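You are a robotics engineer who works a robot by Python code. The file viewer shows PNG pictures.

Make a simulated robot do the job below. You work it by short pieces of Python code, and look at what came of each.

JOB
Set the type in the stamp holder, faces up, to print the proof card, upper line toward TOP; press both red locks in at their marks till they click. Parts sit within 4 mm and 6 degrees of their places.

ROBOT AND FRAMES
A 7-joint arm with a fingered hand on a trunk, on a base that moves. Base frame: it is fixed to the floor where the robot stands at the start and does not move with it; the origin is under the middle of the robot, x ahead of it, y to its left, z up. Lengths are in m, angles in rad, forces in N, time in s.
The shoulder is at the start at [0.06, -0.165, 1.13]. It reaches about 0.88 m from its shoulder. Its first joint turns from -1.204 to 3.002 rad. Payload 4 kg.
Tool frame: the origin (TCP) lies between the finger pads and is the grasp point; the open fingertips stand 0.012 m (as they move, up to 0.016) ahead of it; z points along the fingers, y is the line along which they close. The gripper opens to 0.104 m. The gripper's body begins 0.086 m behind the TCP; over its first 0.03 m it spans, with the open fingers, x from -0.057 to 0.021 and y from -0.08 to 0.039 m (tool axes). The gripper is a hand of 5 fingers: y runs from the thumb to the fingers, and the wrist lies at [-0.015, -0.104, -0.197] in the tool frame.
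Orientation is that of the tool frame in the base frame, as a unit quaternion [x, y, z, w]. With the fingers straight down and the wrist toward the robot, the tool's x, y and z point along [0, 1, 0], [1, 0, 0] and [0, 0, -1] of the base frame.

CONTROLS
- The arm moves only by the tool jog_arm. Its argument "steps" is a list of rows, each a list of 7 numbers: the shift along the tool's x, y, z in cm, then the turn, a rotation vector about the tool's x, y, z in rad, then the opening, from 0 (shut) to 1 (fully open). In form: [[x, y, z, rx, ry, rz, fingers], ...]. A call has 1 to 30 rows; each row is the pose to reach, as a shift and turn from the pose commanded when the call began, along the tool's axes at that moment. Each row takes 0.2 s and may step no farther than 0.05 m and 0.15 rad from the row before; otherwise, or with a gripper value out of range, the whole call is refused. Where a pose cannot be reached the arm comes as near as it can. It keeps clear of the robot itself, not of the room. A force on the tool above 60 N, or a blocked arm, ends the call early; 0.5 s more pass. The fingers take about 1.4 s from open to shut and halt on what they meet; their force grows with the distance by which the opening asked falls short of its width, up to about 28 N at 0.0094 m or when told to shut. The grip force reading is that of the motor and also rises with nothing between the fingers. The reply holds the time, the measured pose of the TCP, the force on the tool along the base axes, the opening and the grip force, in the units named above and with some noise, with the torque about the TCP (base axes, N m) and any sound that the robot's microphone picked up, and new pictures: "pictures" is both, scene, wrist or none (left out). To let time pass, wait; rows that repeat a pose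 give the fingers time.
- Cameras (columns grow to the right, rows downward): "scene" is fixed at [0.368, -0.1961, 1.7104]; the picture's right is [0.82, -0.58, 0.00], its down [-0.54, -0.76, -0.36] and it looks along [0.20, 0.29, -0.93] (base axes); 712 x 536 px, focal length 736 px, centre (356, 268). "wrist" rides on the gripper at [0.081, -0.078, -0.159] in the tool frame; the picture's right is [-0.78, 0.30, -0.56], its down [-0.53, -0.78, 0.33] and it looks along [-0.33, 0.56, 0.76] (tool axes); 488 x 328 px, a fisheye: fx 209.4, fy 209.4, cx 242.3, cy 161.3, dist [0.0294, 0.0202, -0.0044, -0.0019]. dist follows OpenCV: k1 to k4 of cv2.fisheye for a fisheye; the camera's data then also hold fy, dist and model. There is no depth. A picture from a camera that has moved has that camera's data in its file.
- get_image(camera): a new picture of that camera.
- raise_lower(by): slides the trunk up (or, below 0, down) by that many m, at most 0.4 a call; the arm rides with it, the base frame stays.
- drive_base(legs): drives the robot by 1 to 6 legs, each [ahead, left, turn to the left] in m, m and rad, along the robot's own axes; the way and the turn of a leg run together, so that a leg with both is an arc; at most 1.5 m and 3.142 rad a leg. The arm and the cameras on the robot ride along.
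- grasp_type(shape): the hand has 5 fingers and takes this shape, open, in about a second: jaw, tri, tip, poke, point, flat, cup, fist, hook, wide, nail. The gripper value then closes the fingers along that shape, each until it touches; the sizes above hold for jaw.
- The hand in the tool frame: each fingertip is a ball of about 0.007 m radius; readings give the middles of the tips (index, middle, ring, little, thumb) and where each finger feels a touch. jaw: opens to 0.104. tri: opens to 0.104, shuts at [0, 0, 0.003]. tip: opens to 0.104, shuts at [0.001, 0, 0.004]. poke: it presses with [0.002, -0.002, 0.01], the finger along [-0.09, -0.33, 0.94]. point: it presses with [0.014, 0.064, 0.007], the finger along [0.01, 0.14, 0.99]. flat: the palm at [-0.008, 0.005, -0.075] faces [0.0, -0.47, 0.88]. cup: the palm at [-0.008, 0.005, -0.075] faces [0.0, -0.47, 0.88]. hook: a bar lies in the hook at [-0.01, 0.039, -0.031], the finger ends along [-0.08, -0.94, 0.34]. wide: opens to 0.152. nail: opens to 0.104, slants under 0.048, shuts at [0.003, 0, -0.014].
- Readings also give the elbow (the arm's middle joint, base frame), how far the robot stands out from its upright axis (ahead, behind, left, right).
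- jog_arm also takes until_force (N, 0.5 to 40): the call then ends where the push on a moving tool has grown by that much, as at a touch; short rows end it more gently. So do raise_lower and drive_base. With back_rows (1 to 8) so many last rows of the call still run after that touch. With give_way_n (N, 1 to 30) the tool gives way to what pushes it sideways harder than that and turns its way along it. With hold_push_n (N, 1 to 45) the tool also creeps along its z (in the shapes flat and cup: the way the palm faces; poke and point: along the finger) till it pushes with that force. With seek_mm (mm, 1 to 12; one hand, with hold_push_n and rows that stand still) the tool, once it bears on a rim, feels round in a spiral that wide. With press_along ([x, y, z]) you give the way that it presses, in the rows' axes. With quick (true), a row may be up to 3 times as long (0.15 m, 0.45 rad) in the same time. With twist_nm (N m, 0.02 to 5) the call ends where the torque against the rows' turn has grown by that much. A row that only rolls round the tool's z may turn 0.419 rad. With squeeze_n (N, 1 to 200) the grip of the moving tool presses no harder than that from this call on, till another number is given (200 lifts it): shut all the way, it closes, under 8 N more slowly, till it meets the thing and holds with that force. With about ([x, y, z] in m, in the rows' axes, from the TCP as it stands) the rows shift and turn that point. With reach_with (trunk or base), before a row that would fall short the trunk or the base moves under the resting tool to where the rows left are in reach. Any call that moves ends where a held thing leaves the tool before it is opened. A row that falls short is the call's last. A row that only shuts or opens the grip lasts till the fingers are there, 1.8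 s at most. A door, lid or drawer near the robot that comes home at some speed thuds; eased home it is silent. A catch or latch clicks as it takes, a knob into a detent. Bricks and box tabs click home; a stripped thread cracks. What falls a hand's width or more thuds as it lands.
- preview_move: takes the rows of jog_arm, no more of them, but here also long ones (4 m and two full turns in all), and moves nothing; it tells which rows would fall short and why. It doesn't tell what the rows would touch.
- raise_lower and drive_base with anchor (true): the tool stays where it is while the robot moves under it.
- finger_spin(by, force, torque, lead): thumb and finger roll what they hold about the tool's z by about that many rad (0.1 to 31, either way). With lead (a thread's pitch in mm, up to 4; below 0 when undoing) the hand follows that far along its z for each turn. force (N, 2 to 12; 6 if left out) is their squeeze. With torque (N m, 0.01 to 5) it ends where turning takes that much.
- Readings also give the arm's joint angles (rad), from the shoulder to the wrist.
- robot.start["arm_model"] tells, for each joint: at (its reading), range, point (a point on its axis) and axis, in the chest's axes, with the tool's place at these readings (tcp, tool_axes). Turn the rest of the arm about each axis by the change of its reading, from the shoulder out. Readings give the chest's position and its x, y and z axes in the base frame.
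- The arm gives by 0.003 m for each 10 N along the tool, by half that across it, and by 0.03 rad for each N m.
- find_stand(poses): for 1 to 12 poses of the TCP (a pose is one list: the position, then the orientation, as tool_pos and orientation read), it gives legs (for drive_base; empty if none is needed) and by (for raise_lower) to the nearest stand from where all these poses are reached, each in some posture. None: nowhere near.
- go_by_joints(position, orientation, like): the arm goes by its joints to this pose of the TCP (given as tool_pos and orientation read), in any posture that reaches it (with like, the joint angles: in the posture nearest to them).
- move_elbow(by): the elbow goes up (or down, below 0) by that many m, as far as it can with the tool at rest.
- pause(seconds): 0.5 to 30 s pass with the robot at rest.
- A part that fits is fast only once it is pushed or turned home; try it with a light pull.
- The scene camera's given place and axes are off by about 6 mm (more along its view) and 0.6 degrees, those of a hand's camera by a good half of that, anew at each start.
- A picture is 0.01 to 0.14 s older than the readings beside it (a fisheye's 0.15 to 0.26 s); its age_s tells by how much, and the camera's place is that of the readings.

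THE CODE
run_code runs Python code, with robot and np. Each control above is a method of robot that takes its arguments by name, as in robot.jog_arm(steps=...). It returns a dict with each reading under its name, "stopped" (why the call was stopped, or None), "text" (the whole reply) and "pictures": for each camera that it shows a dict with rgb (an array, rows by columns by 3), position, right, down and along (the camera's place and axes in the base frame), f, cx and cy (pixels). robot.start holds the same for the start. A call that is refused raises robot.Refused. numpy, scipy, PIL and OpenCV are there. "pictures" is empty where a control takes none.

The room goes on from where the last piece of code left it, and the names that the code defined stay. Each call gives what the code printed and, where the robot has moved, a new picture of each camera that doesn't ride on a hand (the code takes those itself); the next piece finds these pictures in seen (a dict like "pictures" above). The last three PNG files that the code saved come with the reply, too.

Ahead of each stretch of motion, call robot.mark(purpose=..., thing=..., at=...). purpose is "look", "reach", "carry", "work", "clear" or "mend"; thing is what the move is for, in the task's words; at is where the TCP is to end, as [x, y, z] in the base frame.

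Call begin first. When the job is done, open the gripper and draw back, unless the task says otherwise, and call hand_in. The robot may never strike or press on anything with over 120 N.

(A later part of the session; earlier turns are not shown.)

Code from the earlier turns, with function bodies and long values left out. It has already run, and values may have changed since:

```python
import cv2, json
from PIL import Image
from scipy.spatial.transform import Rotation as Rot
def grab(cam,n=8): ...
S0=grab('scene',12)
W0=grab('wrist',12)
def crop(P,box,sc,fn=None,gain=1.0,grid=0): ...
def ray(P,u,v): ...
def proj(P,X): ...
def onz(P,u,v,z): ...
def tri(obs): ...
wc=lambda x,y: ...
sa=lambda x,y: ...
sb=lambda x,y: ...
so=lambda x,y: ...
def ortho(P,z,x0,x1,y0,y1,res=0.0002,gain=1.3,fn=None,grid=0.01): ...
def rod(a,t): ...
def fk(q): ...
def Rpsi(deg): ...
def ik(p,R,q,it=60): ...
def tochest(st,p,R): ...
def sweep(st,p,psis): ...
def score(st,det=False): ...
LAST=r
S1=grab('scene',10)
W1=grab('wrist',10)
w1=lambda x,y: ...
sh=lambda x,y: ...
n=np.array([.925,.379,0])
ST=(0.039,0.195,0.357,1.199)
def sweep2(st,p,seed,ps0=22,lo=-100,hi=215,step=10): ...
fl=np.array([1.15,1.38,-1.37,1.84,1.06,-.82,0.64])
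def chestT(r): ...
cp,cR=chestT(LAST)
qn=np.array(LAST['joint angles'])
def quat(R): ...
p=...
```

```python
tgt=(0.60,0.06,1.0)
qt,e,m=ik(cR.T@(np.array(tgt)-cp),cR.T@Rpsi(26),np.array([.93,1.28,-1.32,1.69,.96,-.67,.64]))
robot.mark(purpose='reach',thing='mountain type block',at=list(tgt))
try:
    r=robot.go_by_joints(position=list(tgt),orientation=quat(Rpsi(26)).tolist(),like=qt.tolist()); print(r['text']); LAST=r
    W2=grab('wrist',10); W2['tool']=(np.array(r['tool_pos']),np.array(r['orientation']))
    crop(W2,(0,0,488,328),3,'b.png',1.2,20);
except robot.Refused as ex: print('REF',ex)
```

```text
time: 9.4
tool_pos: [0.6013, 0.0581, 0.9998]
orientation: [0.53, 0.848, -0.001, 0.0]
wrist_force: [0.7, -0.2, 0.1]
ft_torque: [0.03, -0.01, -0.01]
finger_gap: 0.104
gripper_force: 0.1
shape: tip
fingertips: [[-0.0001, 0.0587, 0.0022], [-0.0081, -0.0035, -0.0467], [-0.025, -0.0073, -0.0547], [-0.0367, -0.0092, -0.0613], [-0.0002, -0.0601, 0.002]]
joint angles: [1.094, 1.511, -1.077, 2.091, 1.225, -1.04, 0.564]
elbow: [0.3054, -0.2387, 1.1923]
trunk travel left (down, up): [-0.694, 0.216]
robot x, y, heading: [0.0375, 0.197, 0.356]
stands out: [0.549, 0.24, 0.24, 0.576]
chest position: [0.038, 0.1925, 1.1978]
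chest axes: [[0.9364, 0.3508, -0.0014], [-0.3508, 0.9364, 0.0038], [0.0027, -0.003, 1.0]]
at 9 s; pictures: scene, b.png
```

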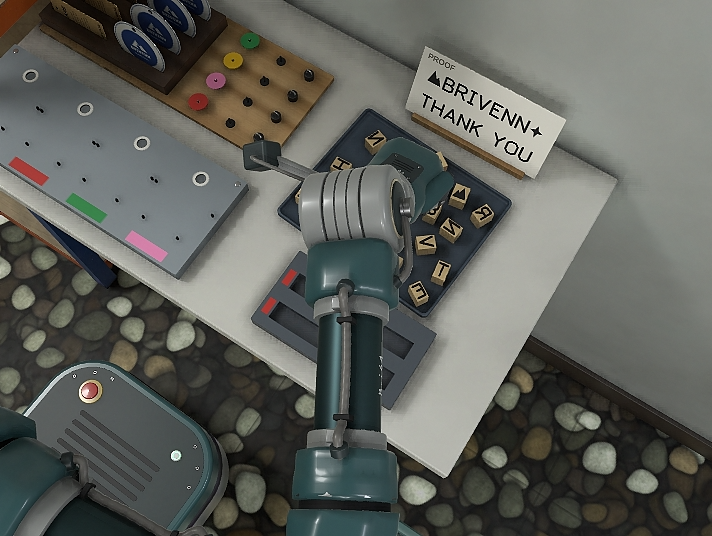

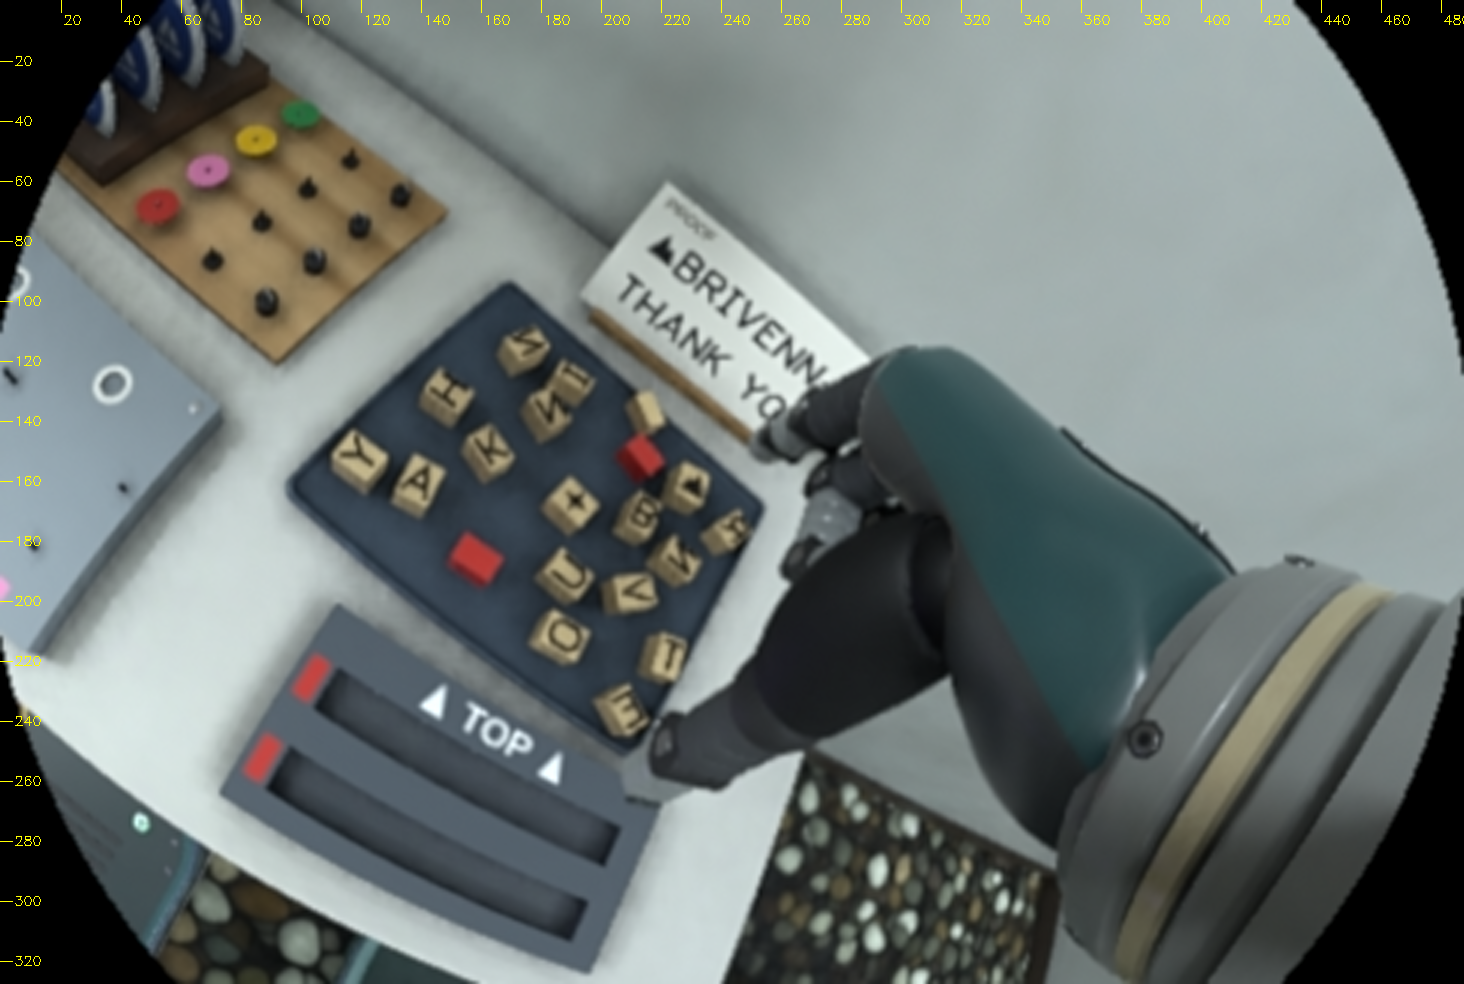

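```python
S2=grab('scene',12)
from scipy.optimize import least_squares, minimize
from scipy import ndimage as ndi
def samp(P,X):
    uv=proj(P,X); sh_=uv.shape[:-1]; u=uv.reshape(-1,2)
    out=np.stack([ndi.map_coordinates(P['rgb'][...,c],[u[:,1],u[:,0]],order=1,mode='nearest') for c in range(3)],-1)
    return out.reshape(*sh_,3)
CH={'red':lambda c:c[...,0]-c[...,1],'white':lambda c:c.mean(-1),'pink':lambda c:c[...,0]-c[...,1],'green':lambda c:c[...,1]-c[...,0],'yellow':lambda c:c[...,0]+c[...,1]-2*c[...,2]}
def blob(P,uv,z,ch,rad,it=3):
    X=onz(P,*uv,z)
    for _ in range(it):
        g=np.arange(-rad,rad+1e-9,0.0003); G=np.stack([*np.meshgrid(X[0]+g,X[1]+g,indexing='ij'),np.full((len(g),len(g)),z)],-1)
        v=CH[ch](samp(P,G)); lo=np.percentile(v,25); hi=np.percentile(v,98)
        w=np.clip(((v-lo)/(hi-lo)-0.35)/0.3,0,1)
        lab,nn=ndi.label(w>0); 
        best=max(range(1,nn+1),key=lambda k:(w*(lab==k)*np.exp(-((G[...,:2]-X[:2])**2).sum(-1)/(2*(rad*.6)**2))).sum())
        w=w*(lab==best); w=np.maximum(w,ndi.binary_fill_holes(w>0.99))
        X=(G*w[...,None]).sum((0,1))/w.sum()
    return proj(P,X)
t3=lambda x,y:(x/3-.33,y/3-.33)
LM={ # name: (z, channel, radius, {view:uv})
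'mark1':(.822,'red',.017,{'S0':sh(296,225),'W0':wc(211,762),'W1':w1(261,900),'W2':t3(311,677)}),
'mark2':(.822,'red',.017,{'S2':sh(172,394),'W0':wc(168,915),'W1':w1(212,1042),'W2':t3(263,758)}),
'tri1':(.822,'white',.013,{'S0':sh(587,283),'W0':wc(419,731),'W1':w1(445,888),'W2':t3(434,704)}),
'tri2':(.822,'white',.013,{'S0':sh(868,456),'W0':wc(645,781),'W1':w1(618,944),'W2':t3(552,770)}),
'dred':(.83,'red',.02,{'S0':(198,101),'W1':t3(352,461),'W2':t3(158,206)}),
'dpink':(.83,'pink',.02,{'S0':(215,80),'W1':t3(383,414),'W2':t3(208,170)}),
'dyel':(.83,'yellow',.02,{'S0':(233,60),'W1':t3(413,373),'W2':t3(256,140)}),
'dgreen':(.83,'green',.02,{'S0':(250,40),'W1':t3(441,336),'W2':t3(300,114)}),
'ring4':(.83,'white',.017,{'S0':(200,179),'W0':t3(14,326),'W1':t3(380,640),'W2':t3(112,385)}),
'ring3':(.83,'white',.017,{'S0':(142,143),'W1':t3(246,561)}),
'ring2':(.83,'white',.017,{'S0':(85,109),'W1':t3(124,479)}),
'bpink':(.83,'pink',.04,{'S0':(147,246),'W1':t3(302,807)}),
'bgreen':(.83,'green',.04,{'S0':(87,208),'W1':t3(156,728)}),
}
VW={'S0':S0,'S1':S1,'S2':S2,'W0':W0,'W1':W1,'W2':W2}
OBS=[]
for k,(z,ch,rad,d) in LM.items():
    for v,uv in d.items():
        u=blob(VW[v],uv,z,ch,rad); OBS.append((k,v,u)); print(k,v,np.round(uv,1),u.round(2))
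im=ortho(W2,0.830,0.54,0.80,-0.03,0.27,res=0.00022,fn='a.png',grid=0.02)
im=ortho(W2,0.822,0.40,0.63,-0.11,0.16,res=0.0002,fn='b.png',grid=0.02)
```

```text
mark1 S0 [288.8 277. ] [288.75 276.95]
mark1 W0 [ 69.6 148.4] [ 69.57 148.48]
mark1 W1 [196.8 273.1] [196.72 272.99]
mark1 W2 [103.3 225.3] [103.31 225.48]
mark2 S2 [268.2 305.2] [268.33 305.22]
mark2 W0 [ 63.5 170.2] [ 63.5  170.14]
mark2 W1 [189.8 293.4] [189.62 293.19]
mark2 W2 [ 87.3 252.3] [ 87.1  252.13]
tri1 S0 [337.3 286.7] [336.84 286.04]
tri1 W0 [ 99.4 143.9] [ 99.39 144.14]
tri1 W1 [223.1 271.4] [223.23 271.22]
tri1 W2 [144.3 234.3] [144.59 233.91]
tri2 S0 [384.2 315.5] [383.76 314.71]
tri2 W0 [131.6 151.1] [131.66 151.26]
tri2 W1 [247.8 279.4] [248.03 279.16]
tri2 W2 [183.7 256.3] [183.54 256.22]
dred S0 [198 101] [197.67 101.19]
dred W1 [117.  153.3] [116.74 153.17]
dred W2 [52.3 68.3] [52.04 68.08]
dpink S0 [215  80] [215.35  80.36]
dpink W1 [127.3 137.7] [127.25 137.92]
dpink W2 [69.  56.3] [68.9 56.3]
dyel S0 [233  60] [232.63  60.05]
dyel W1 [137.3 124. ] [137.29 123.99]
dyel W2 [85.  46.3] [84.91 46.17]
dgreen S0 [250  40] [249.53  40.27]
dgreen W1 [146.7 111.7] [146.91 111.4 ]
dgreen W2 [99.7 37.7] [99.99 37.44]
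ring4 S0 [200 179] [200.29 178.41]
ring4 W0 [  4.3 108.3] [  4.67 108.71]
ring4 W1 [126.3 213. ] [126.23 213.02]
ring4 W2 [ 37. 128.] [ 37.   127.65]
ring3 S0 [142 143] [141.47 142.85]
ring3 W1 [ 81.7 186.7] [ 81.44 186.77]
ring2 S0 [ 85 109] [ 84.77 108.59]
ring2 W1 [ 41.  159.3] [ 41.03 159.7 ]
bpink S0 [147 246] [145.86 245.69]
bpink W1 [100.3 268.7] [100.25 269.07]
bgreen S0 [ 87 208] [ 85.86 207.45]
bgreen W1 [ 51.7 242.3] [ 51.42 242.12]
at 9 s; pictures: a.png, b.png
```

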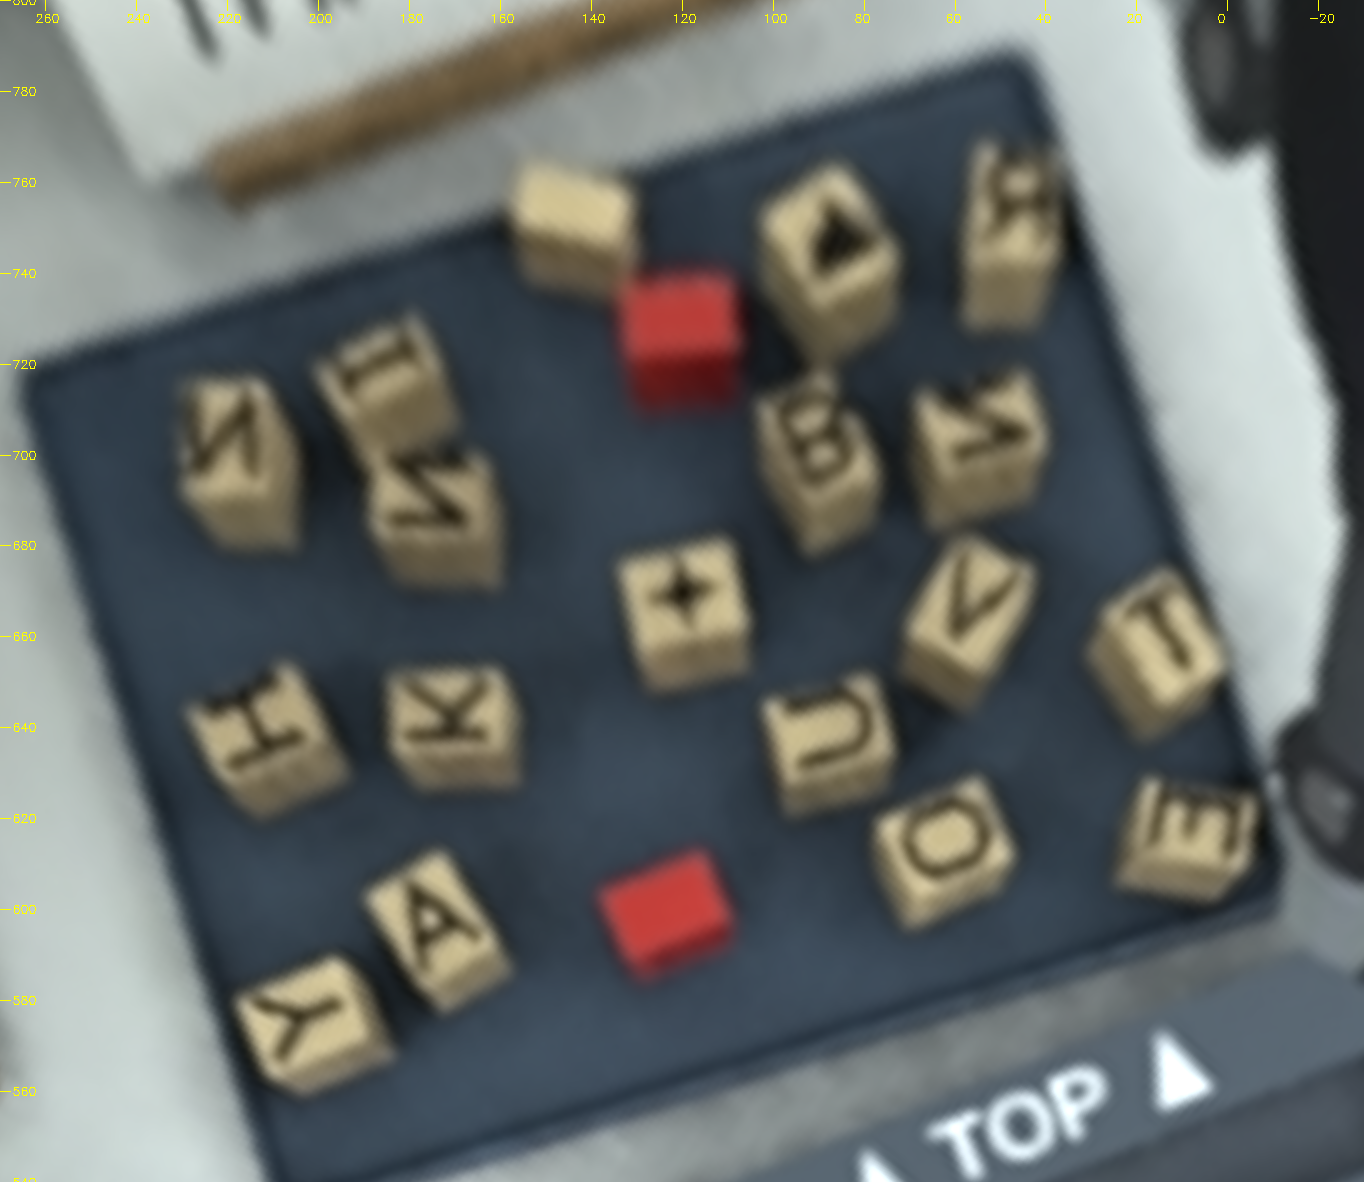

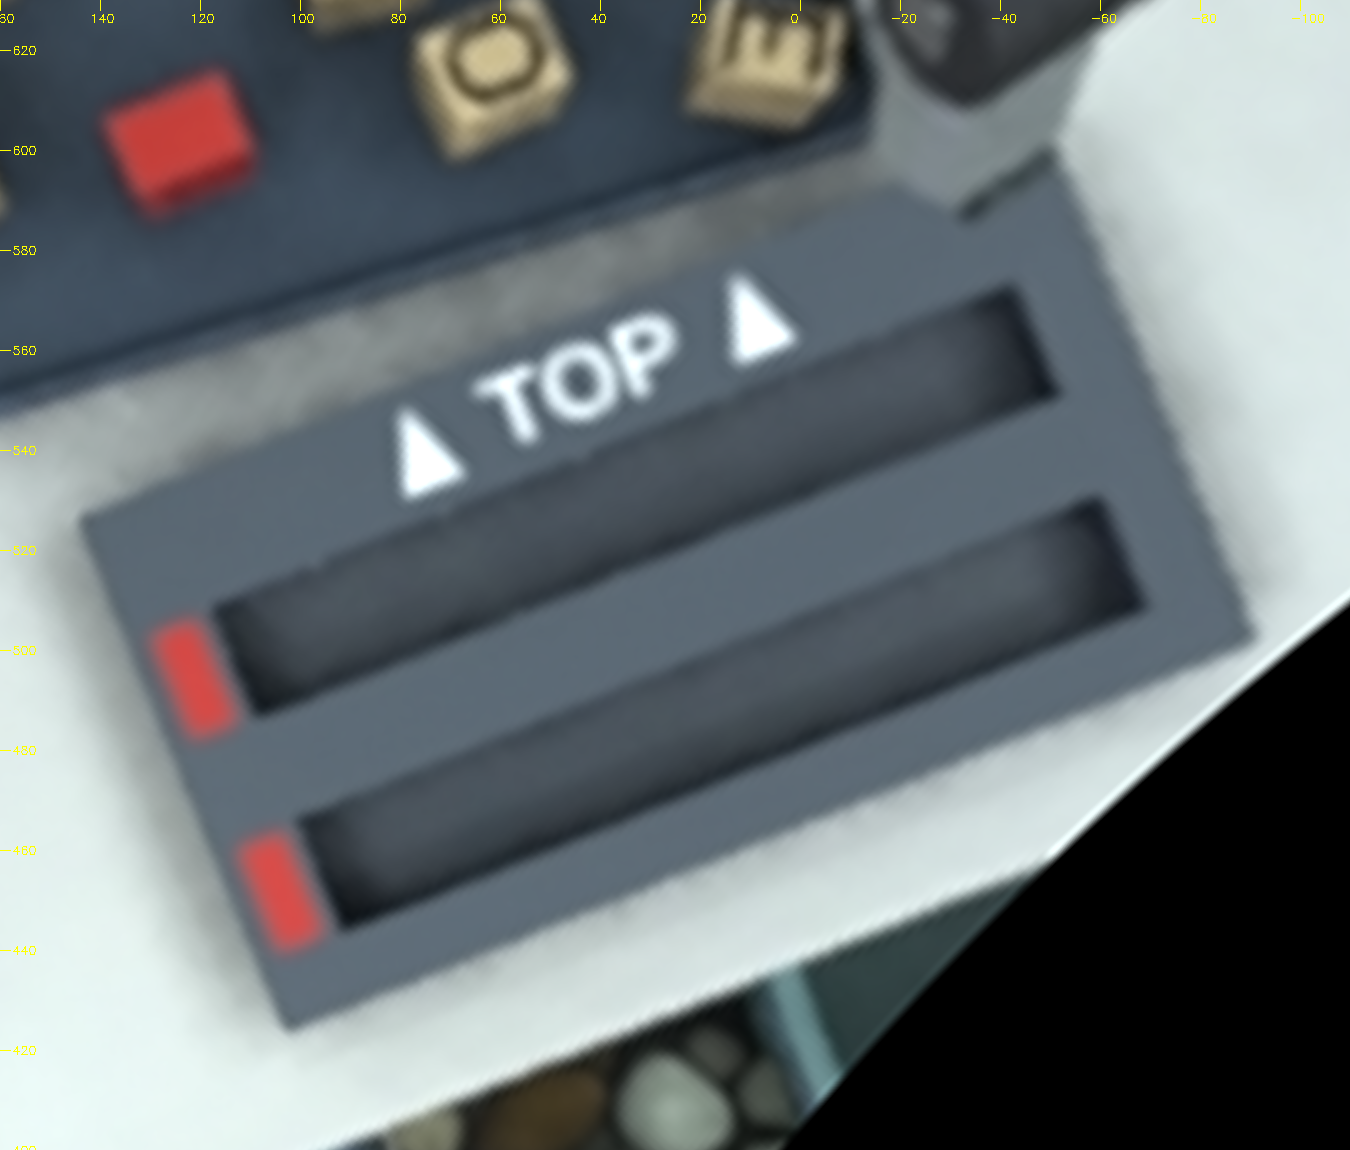

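```python
CH['dark']=lambda c:-c[...,0]
def addlm(k,z,ch,rad,d,refine=True):
    global OBS
    for v,uv in d.items():
        OBS=[o for o in OBS if not(o[0]==k and o[1]==v)]
        u=blob(VW[v],uv,z,ch,rad) if refine else np.array(uv,float); OBS.append((k,v,u)); print(k,v,np.round(uv,1),u.round(2))
addlm('star',.833,'dark',.006,{'S0':sa(1188,903),'W0':wc(563,355),'W1':w1(597,510),'W2':t3(576,500)})
addlm('mtn',.833,'dark',.007,{'S0':sb(722,440),'W0':wc(768,277),'W2':t3(694,485)})
addlm('m_tabFR',.81,None,0,{'S0':(617,179.5),'W0':wc(1182,197)},False)
addlm('m_tabNR',.81,None,0,{'S0':(445,477.5),'W0':wc(1106,1267)},False)
def camR(P): 
    M=np.stack([P['right'],P['down'],P['along']],1); u,s,vt=np.linalg.svd(M); return u@vt
def adj(P,d):
    R=camR(P); Q=dict(P); Q['position']=P['position']+R@d[:3]; R2=R@Rot.from_rotvec(d[3:6]).as_matrix()
    Q['right'],Q['down'],Q['along']=R2.T; return Q
CAL={'S':np.zeros(6),'W':np.zeros(6)}
def BA(extra=None,verbose=True):
    names=sorted({o[0] for o in OBS}); wv=sorted({o[1] for o in OBS if o[1][0]=='W'})
    X0=np.array([tri([(VW[v],*u) for k,v,u in OBS if k==nm])[0] for nm in names])
    def unpack(x):
        return x[:6],x[6:12],{v:x[12+6*i:18+6*i] for i,v in enumerate(wv)},x[12+6*len(wv):].reshape(-1,3)
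    def f(x):
        ds,dw,dv,X=unpack(x)
        C={v:(adj(VW[v],ds) if v[0]=='S' else adj(adj(VW[v],dw),dv[v])) for v in {o[1] for o in OBS}}
        r=[(proj(C[v],X[names.index(k)])-u)/(0.6 if k.startswith('m_') else 0.15) for k,v,u in OBS]
        r.append(ds/np.array([.006,.006,.01,.01,.01,.01])); r.append(dw/np.array([.0035,.0035,.005,.006,.006,.006]))
        for v in wv: r.append(dv[v]/np.array([.0003]*3+[.0007]*3))
        hz=[X[names.index(k),2] for k in('mark1','mark2','tri1','tri2')]; r.append((np.array(hz)-np.mean(hz))/0.0001)
        if extra: r.append(extra(ds,dw,dict(zip(names,X))))
        return np.concatenate(r)
    sol=least_squares(f,np.r_[np.zeros(12+6*len(wv)),X0.ravel()],loss='soft_l1',x_scale=0.001)
    ds,dw,dv,X=unpack(sol.x); CAL['S']=ds; CAL['W']=dw; CAL['dv']=dv; CAL['X']=dict(zip(names,X))
    if verbose:
        sd=np.sqrt(np.diag(np.linalg.inv(sol.jac.T@sol.jac)))
        print('cost',sol.cost,'ds',ds,'dw',dw,'sd',sd[6:12])
        for v in wv: print(v,dv[v]*1000)
        rr=f(sol.x)[:2*len(OBS)].reshape(-1,2)
        for i,nm in enumerate(names): print(nm,X[i],sd[12+6*len(wv)+3*i:][:3],{v:np.round(rr[j],1).tolist() for j,(k,v,u) in enumerate(OBS) if k==nm and abs(rr[j]).max()>1.5})
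BA()
```

```text
star S0 [398.3 204.8] [398.57 205.01]
star W0 [119.9  90.2] [119.76  90.52]
star W1 [244.8 217.4] [245.28 217.37]
star W2 [191.7 166.3] [191.53 166.42]
mtn S0 [459.8 194.5] [459.51 194.38]
mtn W0 [149.2  79.1] [149.19  79.7 ]
mtn W2 [231.  161.3] [230.7  161.85]
m_tabFR S0 [617.  179.5] [617.  179.5]
m_tabFR W0 [208.4  67.6] [208.36  67.64]
m_tabNR S0 [445.  477.5] [445.  477.5]
m_tabNR W0 [197.5 220.5] [197.5 220.5]
cost 13.558970953447737 ds [ 0.0014 -0.0016 -0.0058  0.0002  0.0115 -0.0016] dw [ 0.0044  0.0049  0.005  -0.0046 -0.0073  0.0019] sd [0.0041 0.0029 0.0054 0.0027 0.0031 0.0026]
W0 [ 0.0212  0.0387 -0.0663 -0.4132 -0.2468  0.2301]
W1 [-0.1255  0.1036  0.1083 -0.4336  0.0035 -0.1317]
W2 [ 0.1243 -0.1252 -0.0246  2.5503  0.1711 -0.0654]
bgreen [0.3277 0.3529 0.8208] [0.0021 0.002  0.0067] {}
bpink [0.3658 0.2586 0.8208] [0.0021 0.0021 0.0067] {}
dgreen [0.6537 0.4607 0.8165] [0.003  0.0026 0.0071] {}
dpink [0.5752 0.4285 0.8179] [0.0027 0.0024 0.0069] {}
dred [0.5362 0.4126 0.8181] [0.0026 0.0023 0.0069] {}
dyel [0.6144 0.4448 0.817 ] [0.0028 0.0025 0.007 ] {}
m_tabFR [ 0.9547 -0.0201  0.8   ] [0.0056 0.004  0.0096] {}
m_tabNR [ 0.5108 -0.2004  0.7998] [0.0025 0.0031 0.0086] {}
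mark1 [0.4956 0.1156 0.8183] [0.0022 0.0024 0.0067] {}
mark2 [0.453  0.0983 0.8183] [0.0021 0.0024 0.0067] {}
mtn [0.7476 0.0798 0.8266] [0.0028 0.003  0.0069] {}
ring2 [0.3989 0.491  0.821 ] [0.0024 0.0024 0.007 ] {}
ring3 [0.4372 0.3979 0.8195] [0.0024 0.0022 0.0068] {}
ring4 [0.4755 0.3037 0.8196] [0.0023 0.0023 0.0067] {}
star [0.6708 0.114  0.8271] [0.0026 0.0028 0.0068] {}
tri1 [0.5395 0.0695 0.8183] [0.0023 0.0026 0.0067] {}
tri2 [0.5663 0.0033 0.8183] [0.0023 0.0027 0.0067] {}
at 9 s; pictures: none, as the robot has not moved
```

```python
def cal(P,key=None):
    if P.get('model')=='fisheye':
        Q=adj(P,CAL['W'])
        return adj(Q,CAL['dv'][key]) if key in CAL.get('dv',{}) else Q
    return adj(P,CAL['S'])
SC=cal(S0)
# top-face corners read from the enlarged scene picture
raw={
'N1':[sa(983,147),sa(1068,236),sa(933,322),sa(848,234)],
'I':[sa(1140,285),sa(1295,355),sa(1255,421),sa(1099,352)],
'N2':[sa(1079,423),sa(1185,555),sa(1076,612),sa(970,483)],
'H':[sa(570,412),sa(724,490),sa(655,594),sa(500,516)],
'K':[sa(806,622),sa(915,748),sa(815,815),sa(705,688)],
'Y':[sa(226,706),sa(377,793),sa(296,897),sa(146,812)],
'A':[sa(487,774),sa(620,822),sa(543,975),sa(408,925)],
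'star':[sa(1172,804),sa(1305,913),sa(1206,1010),sa(1073,903)],
'L1':[sa(715,1060),sa(865,1153),sa(793,1245),sa(643,1153)],
'U':[sa(1125,1102),sa(1270,1210),sa(1180,1302),sa(1036,1198)],
'blank':[sb(562,91),sb(626,205),sb(559,232),sb(494,117)],
'L2':[sb(510,260),sb(607,354),sb(534,408),sb(437,315)],
'mtn':[sb(692,343),sb(807,386),sb(754,502),sb(640,460)],
'B':[sb(493,470),sb(584,515),sb(518,627),sb(427,582)],
'R':[sb(934,510),sb(997,590),sb(876,656),sb(814,580)],
'N3':[sb(628,620),sb(747,705),sb(682,779),sb(563,695)],
'V':[sb(366,768),sb(521,757),sb(537,859),sb(385,872)],
'O':[sb(141,877),sb(269,946),sb(212,1036),sb(84,968)],
'T':[sb(556,957),sb(652,997),sb(594,1121),sb(497,1081)],
'E':[sb(398,1124),sb(474,1250),sb(386,1292),sb(310,1164)]}
th0={'mtn':28,'B':22,'R':0,'I':113,'V':-35,'E':86,'N1':0,'N2':90,'N3':105,'star':100,'T':27,'H':112,'A':28,'K':90,'blank':76,'Y':105,'O':110,'U':103,'L1':110,'L2':90}
ZT=0.8255
def corners(x,y,th,L,w,z):
    a=np.radians(th); u=np.array([np.cos(a),np.sin(a),0]); v=np.array([-np.sin(a),np.cos(a),0]); c=np.array([x,y,z])
    return np.array([c+u*L/2+v*w/2,c+u*L/2-v*w/2,c-u*L/2-v*w/2,c-u*L/2+v*w/2])
def edgepts(P,A,B,inward,n=12,rng=1.6,ch=None,sign=1,lo=.15):
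    # subpixel edge positions along projected edge A-B; inward = 3D point on the inner side
    t=np.linspace(lo,1-lo,n)[:,None]; uv=proj(P,A+(B-A)*t); uv2=proj(P,A+(B-A)*(t+.01)); d=uv2-uv; d/=np.linalg.norm(d,axis=1)[:,None]
    nn=np.stack([-d[:,1],d[:,0]],1); nn*=np.sign(((proj(P,inward)-uv)*nn).sum(1))[:,None]
    s=np.arange(-rng-1,rng+1.01,.1); pts=uv[:,None]+nn[:,None]*s[None,:,None]
    v=ndi.map_coordinates(ch,[pts[...,1],pts[...,0]],order=3,prefilter=True,mode='nearest')
    g=ndi.gaussian_filter1d(v,3,axis=1,order=1)*sign; g[:,:10]=-1e9; g[:,-10:]=-1e9
    k=g.argmax(1); return uv+nn*s[k][:,None],g.max(1)
def boxedges(P,b):
    x,y,th,L,w,zt,zb=b; T=corners(x,y,th,L,w,zt); Bm=corners(x,y,th,L,w,zb); c=T.mean(0); E=[]
    vis=[((T[i]+T[(i+1)%4])/2-c)@(P['position']-T[i])>0 for i in range(4)]
    for i in range(4):
        j=(i+1)%4
        E.append(('top_in' if vis[i] else 'top',T[i],T[j],c))
        if vis[i]: E.append(('bot',Bm[i],Bm[j],(T[i]+T[j])/2))
        if vis[i]!=vis[i-1]: E.append(('vert',T[i],Bm[i],(c+Bm.mean(0))/2))
    return E
def fitbox(P,b,free,chn=None,it=4,rng=1.2,mask=None,kinds=None):
    b=np.array(b,float); ch=P['rgb'][...,0] if chn is None else chn
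    for _ in range(it):
        E=boxedges(P,b); ob=[]
        for i,(k,A,B,inn) in enumerate(E):
            if kinds and k not in kinds: continue
            n_=max(3,int(np.linalg.norm(proj(P,A)-proj(P,B))*.9))
            pt,g=edgepts(P,A,B,inn,n_,rng,ch)
            ok=g>0.8
            if mask is not None: ok&=mask[np.clip(pt[:,1].round().astype(int),0,mask.shape[0]-1),np.clip(pt[:,0].round().astype(int),0,mask.shape[1]-1)]
            ob.append((i,pt[ok]))
        def f(z):
            bb=b.copy(); bb[free]=z; E2=boxedges(P,bb); r=[]
            for i,pt in ob:
                a_,b_=proj(P,E2[i][1]),proj(P,E2[i][2]); d=(b_-a_)/np.linalg.norm(b_-a_); r.append((pt-a_)@np.array([-d[1],d[0]]))
            return np.concatenate(r)
        s=least_squares(f,b[free],loss='cauchy',f_scale=.3,x_scale=np.array([.001,.001,3,.001,.001,.001,.001])[free]); b[free]=s.x
    return b,np.median(abs(s.fun))
BL={}
for k,c in raw.items():
    X=np.array([onz(SC,*uv,ZT) for uv in c]); ce=X.mean(0); a=np.radians(th0[k])
    w=2*np.mean(abs((X-ce)@[-np.sin(a),np.cos(a),0])); L=2*np.mean(abs((X-ce)@[np.cos(a),np.sin(a),0]))
    b,e=fitbox(SC,[ce[0],ce[1],th0[k],L,w,ZT,ZT-.021],[0,1,2,3,4,6]); BL[k]=b
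    print(k,np.round([L*1e3,w*1e3],1),'fit',b[:2],b[2].round(1),'L,w,h',(np.array([b[3],b[4],b[5]-b[6]])*1e3).round(1),round(e,2))
def overlay(P,boxes,box,sc,fn,gain=1.3,lines=(),pts=()):
    im=np.ascontiguousarray(crop(P,box,sc,None,gain,10)); f=lambda X:tuple(((proj(P,X)-box[:2]+.5)*sc).round().astype(int).tolist())
    for b in boxes:
        for k,A,B,_ in boxedges(P,b): cv2.line(im,f(A),f(B),(0,255,255),1)
    for A,B in lines:
        for t in np.arange(0,1,.1): cv2.line(im,f(A+(B-A)*t),f(A+(B-A)*(t+.1)),(255,0,255),1)
    for X in pts: cv2.circle(im,f(np.array(X)),4,(255,0,0),1)
    Image.fromarray(im).save(fn)
overlay(SC,BL.values(),(285,120,505,315),7,'a.png')
overlay(cal(W2,'W2'),BL.values(),(100,100,260,255),8,'b.png')
```

```text
N1 [23.4 18.2] fit [0.7057 0.2156] 2.0 L,w,h [23.9 18.3 21. ] 0.09
I [23.7 12. ] fit [0.7218 0.1814] 116.3 L,w,h [24.1 12.1 20.8] 0.1
N2 [24.6 17.6] fit [0.6934 0.1702] 88.2 L,w,h [24.1 18.3 20.7] 0.09
H [24.3 18.6] fit [0.6427 0.2086] 115.0 L,w,h [24.  19.  20.3] 0.1
K [24. 17.] fit [0.6454 0.1662] 91.4 L,w,h [24.2 16.8 20.6] 0.09
Y [23.9 18.8] fit [0.5777 0.198 ] 112.0 L,w,h [24.2 18.5 20.8] 0.09
A [24.8 19.3] fit [0.5994 0.1699] 30.9 L,w,h [24.  19.1 20.8] 0.1
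star [23.6 19.9] fit [0.6709 0.1141] 102.2 L,w,h [24.1 19.1 20.7] 0.01
L1 [23.8 16.4] fit [0.6024 0.1182] 112.3 L,w,h [24.1 15.9 19.5] 0.09
U [24.1 18.1] fit [0.6415 0.0821] 104.8 L,w,h [24.  18.  20.9] 0.09
blank [24.4 12.9] fit [0.7584 0.1379] 76.9 L,w,h [23.8 13.  17.8] 0.1
L2 [23.6 16.5] fit [0.7326 0.1152] 94.1 L,w,h [24.2 16.2 20. ] 0.1
mtn [24.1 20.5] fit [0.7501 0.0816] 31.9 L,w,h [24.1 20.9 20.5] 0.1
B [23.8 17. ] fit [0.7056 0.0845] 27.2 L,w,h [23.8 17.2 21.7] 0.09
R [24.4 17.2] fit [0.7569 0.0408] -2.6 L,w,h [24.  17.7 20.9] 0.09
N3 [24.4 17.7] fit [0.7095 0.0484] 106.6 L,w,h [24.2 18.4 20.4] 0.1
V [25.3 18.4] fit [0.6691 0.0511] -28.3 L,w,h [24.1 18.7 21. ] 0.11
O [23.7 18.5] fit [0.6171 0.0567] 113.4 L,w,h [24.  19.2 20.7] 0.1
Traceback (most recent call last):
  File "code17", line 74, in <module>
    b,e=fitbox(SC,[ce[0],ce[1],th0[k],L,w,ZT,ZT-.021],[0,1,2,3,4,6]); BL[k]=b
        ~~~~~~^^^^^^^^^^^^^^^^^^^^^^^^^^^^^^^^^^^^^^^^^^^^^^^^^^^^^^
  File "code17", line 68, in fitbox
    s=least_squares(f,b[free],loss='cauchy',f_scale=.3,x_scale=np.array([.001,.001,3,.001,.001,.001,.001])[free]); b[free]=s.x
  File "code17", line 66, in f
    a_,b_=proj(P,E2[i][1]),proj(P,E2[i][2]); d=(b_-a_)/np.linalg.norm(b_-a_); r.append((pt-a_)@np.array([-d[1],d[0]]))
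                 ~~^^^
IndexError: list index out of range
at 9 s; pictures: none, as the robot has not moved
```

```python
def boxvis(P,b):
    T=corners(*b[:5],b[5]); c=T.mean(0); return [((T[i]+T[(i+1)%4])/2-c)@(P['position']-T[i])>0 for i in range(4)]
def boxedges(P,b,vis=None):
    x,y,th,L,w,zt,zb=b; T=corners(x,y,th,L,w,zt); Bm=corners(x,y,th,L,w,zb); c=T.mean(0); E=[]
    if vis is None: vis=boxvis(P,b)
    for i in range(4):
        j=(i+1)%4
        E.append(('top_in' if vis[i] else 'top',T[i],T[j],c))
        if vis[i]: E.append(('bot',Bm[i],Bm[j],(T[i]+T[j])/2))
        if vis[i]!=vis[i-1]: E.append(('vert',T[i],Bm[i],(c+Bm.mean(0))/2))
    return E
def fitbox(P,b,free,chn=None,it=4,rng=1.2,mask=None,kinds=None):
    b=np.array(b,float); ch=P['rgb'][...,0] if chn is None else chn
    for _ in range(it):
        vis=boxvis(P,b); E=boxedges(P,b,vis); ob=[]
        for i,(k,A,B,inn) in enumerate(E):
            if kinds and k not in kinds: continue
            n_=max(3,int(np.linalg.norm(proj(P,A)-proj(P,B))*.9))
            pt,g=edgepts(P,A,B,inn,n_,rng,ch)
            ok=g>0.5
            if mask is not None: ok&=mask[np.clip(pt[:,1].round().astype(int),0,mask.shape[0]-1),np.clip(pt[:,0].round().astype(int),0,mask.shape[1]-1)]
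            ob.append((i,pt[ok]))
        def f(z):
            bb=b.copy(); bb[free]=z; E2=boxedges(P,bb,vis); r=[]
            for i,pt in ob:
                a_,b_=proj(P,E2[i][1]),proj(P,E2[i][2]); d=(b_-a_)/np.linalg.norm(b_-a_); r.append((pt-a_)@np.array([-d[1],d[0]]))
            return np.concatenate(r)
        s=least_squares(f,b[free],loss='cauchy',f_scale=.3,x_scale=np.array([.001,.001,3,.001,.001,.001,.001])[free]); b[free]=s.x
    return b,np.median(abs(s.fun))
for k in('T','E'):
    c=raw[k];X=np.array([onz(SC,*uv,ZT) for uv in c]); ce=X.mean(0); a=np.radians(th0[k])
    w=2*np.mean(abs((X-ce)@[-np.sin(a),np.cos(a),0]))
    b,e=fitbox(SC,[ce[0],ce[1],th0[k],.024,w,ZT,ZT-.021],[0,1,2,3,4,6]); BL[k]=b
    print(k,'fit',b[:2],b[2].round(1),'L,w,h',(np.array([b[3],b[4],b[5]-b[6]])*1e3).round(1),round(e,2))
L1=['mtn','B','R','I','V','E','N1','N2','star']; L2=['T','H','A','N3','K','blank','Y','O','U']
print(sum(BL[k][4] for k in L1),sum(BL[k][4] for k in L2))
def overlay(P,boxes,box,sc,fn,gain=1.3,lines=(),pts=()):
    im=np.ascontiguousarray(crop(P,box,sc,None,gain,10)); f=lambda X:tuple(((proj(P,X)-box[:2]+.5)*sc).round().astype(int).tolist())
    for b in boxes:
        for k,A,B,_ in boxedges(P,b): cv2.line(im,f(A),f(B),(0,255,255),1)
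    for A,B in lines:
        for t in np.arange(0,1,.1): cv2.line(im,f(A+(B-A)*t),f(A+(B-A)*(t+.1)),(255,0,255),1)
    for X in pts: cv2.circle(im,f(np.array(X)),4,(255,0,0),1)
    Image.fromarray(im).save(fn)
overlay(SC,BL.values(),(285,120,505,315),7,'a.png')
overlay(cal(W2,'W2'),BL.values(),(100,100,260,255),8,'b.png')
# holder frame: s along the groove (to the left), t toward TOP
ZH=0.8183
def hframe():
    X=CAL['X']; es=X['tri1']-X['tri2']; es[2]=0; es/=np.linalg.norm(es); et=np.array([es[1],-es[0],0]); return (X['tri1']+X['tri2'])/2,es,et
HO,es,et=hframe(); print('holder angle',np.degrees(np.arctan2(et[1],et[0])), (CAL['X']['mark1']-HO)@es,(CAL['X']['mark2']-HO)@es,(CAL['X']['mark1']-HO)@et,(CAL['X']['mark2']-HO)@et)
def hortho(P,z,s0=-.115,s1=.115,t0=-.11,t1=.025,res=.00016,gain=1.8,off=0):
    ss=np.arange(s1,s0,-res); tt=np.arange(t1,t0,-res); G=HO+ss[None,:,None]*es+tt[:,None,None]*et; G[...,2]=z
    uv=proj(P,G).astype(np.float32); im=cv2.remap(P['rgb'].astype(np.float32),uv[...,0],uv[...,1],cv2.INTER_CUBIC)
    im=np.ascontiguousarray(np.clip((im-off)*gain,0,255).astype(np.uint8))
    for k in range(int(np.ceil(t0/.01)),int(np.floor(t1/.01))+1):
        r=int(round((t1-k*.01)/res)); cv2.line(im,(0,r),(10,r),(255,255,0),1); cv2.putText(im,'%d'%(k*10),(12,r+4),0,.4,(255,255,0),1)
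    for k in range(int(np.ceil(s0/.01)),int(np.floor(s1/.01))+1):
        c=int(round((s1-k*.01)/res)); cv2.line(im,(c,0),(c,10),(255,255,0),1); cv2.putText(im,'%d'%(k*10),(c-10,22),0,.4,(255,255,0),1)
    return im
Image.fromarray(np.vstack([hortho(SC,ZH),hortho(cal(S2),ZH)])).save('c.png')
```

```text
T fit [0.6614 0.008 ] 30.7 L,w,h [24.2 16.9 20.4] 0.1
E fit [0.6201 0.0021] 80.7 L,w,h [23.8 16.3 21.4] 0.09
0.1585761769514108 0.15889599703668228
holder angle 22.1065210727522 0.09491890296461791 0.09494501518363184 -0.023306648031202193 -0.06927203058936807
at 9 s; pictures: a.png, b.png, c.png
```

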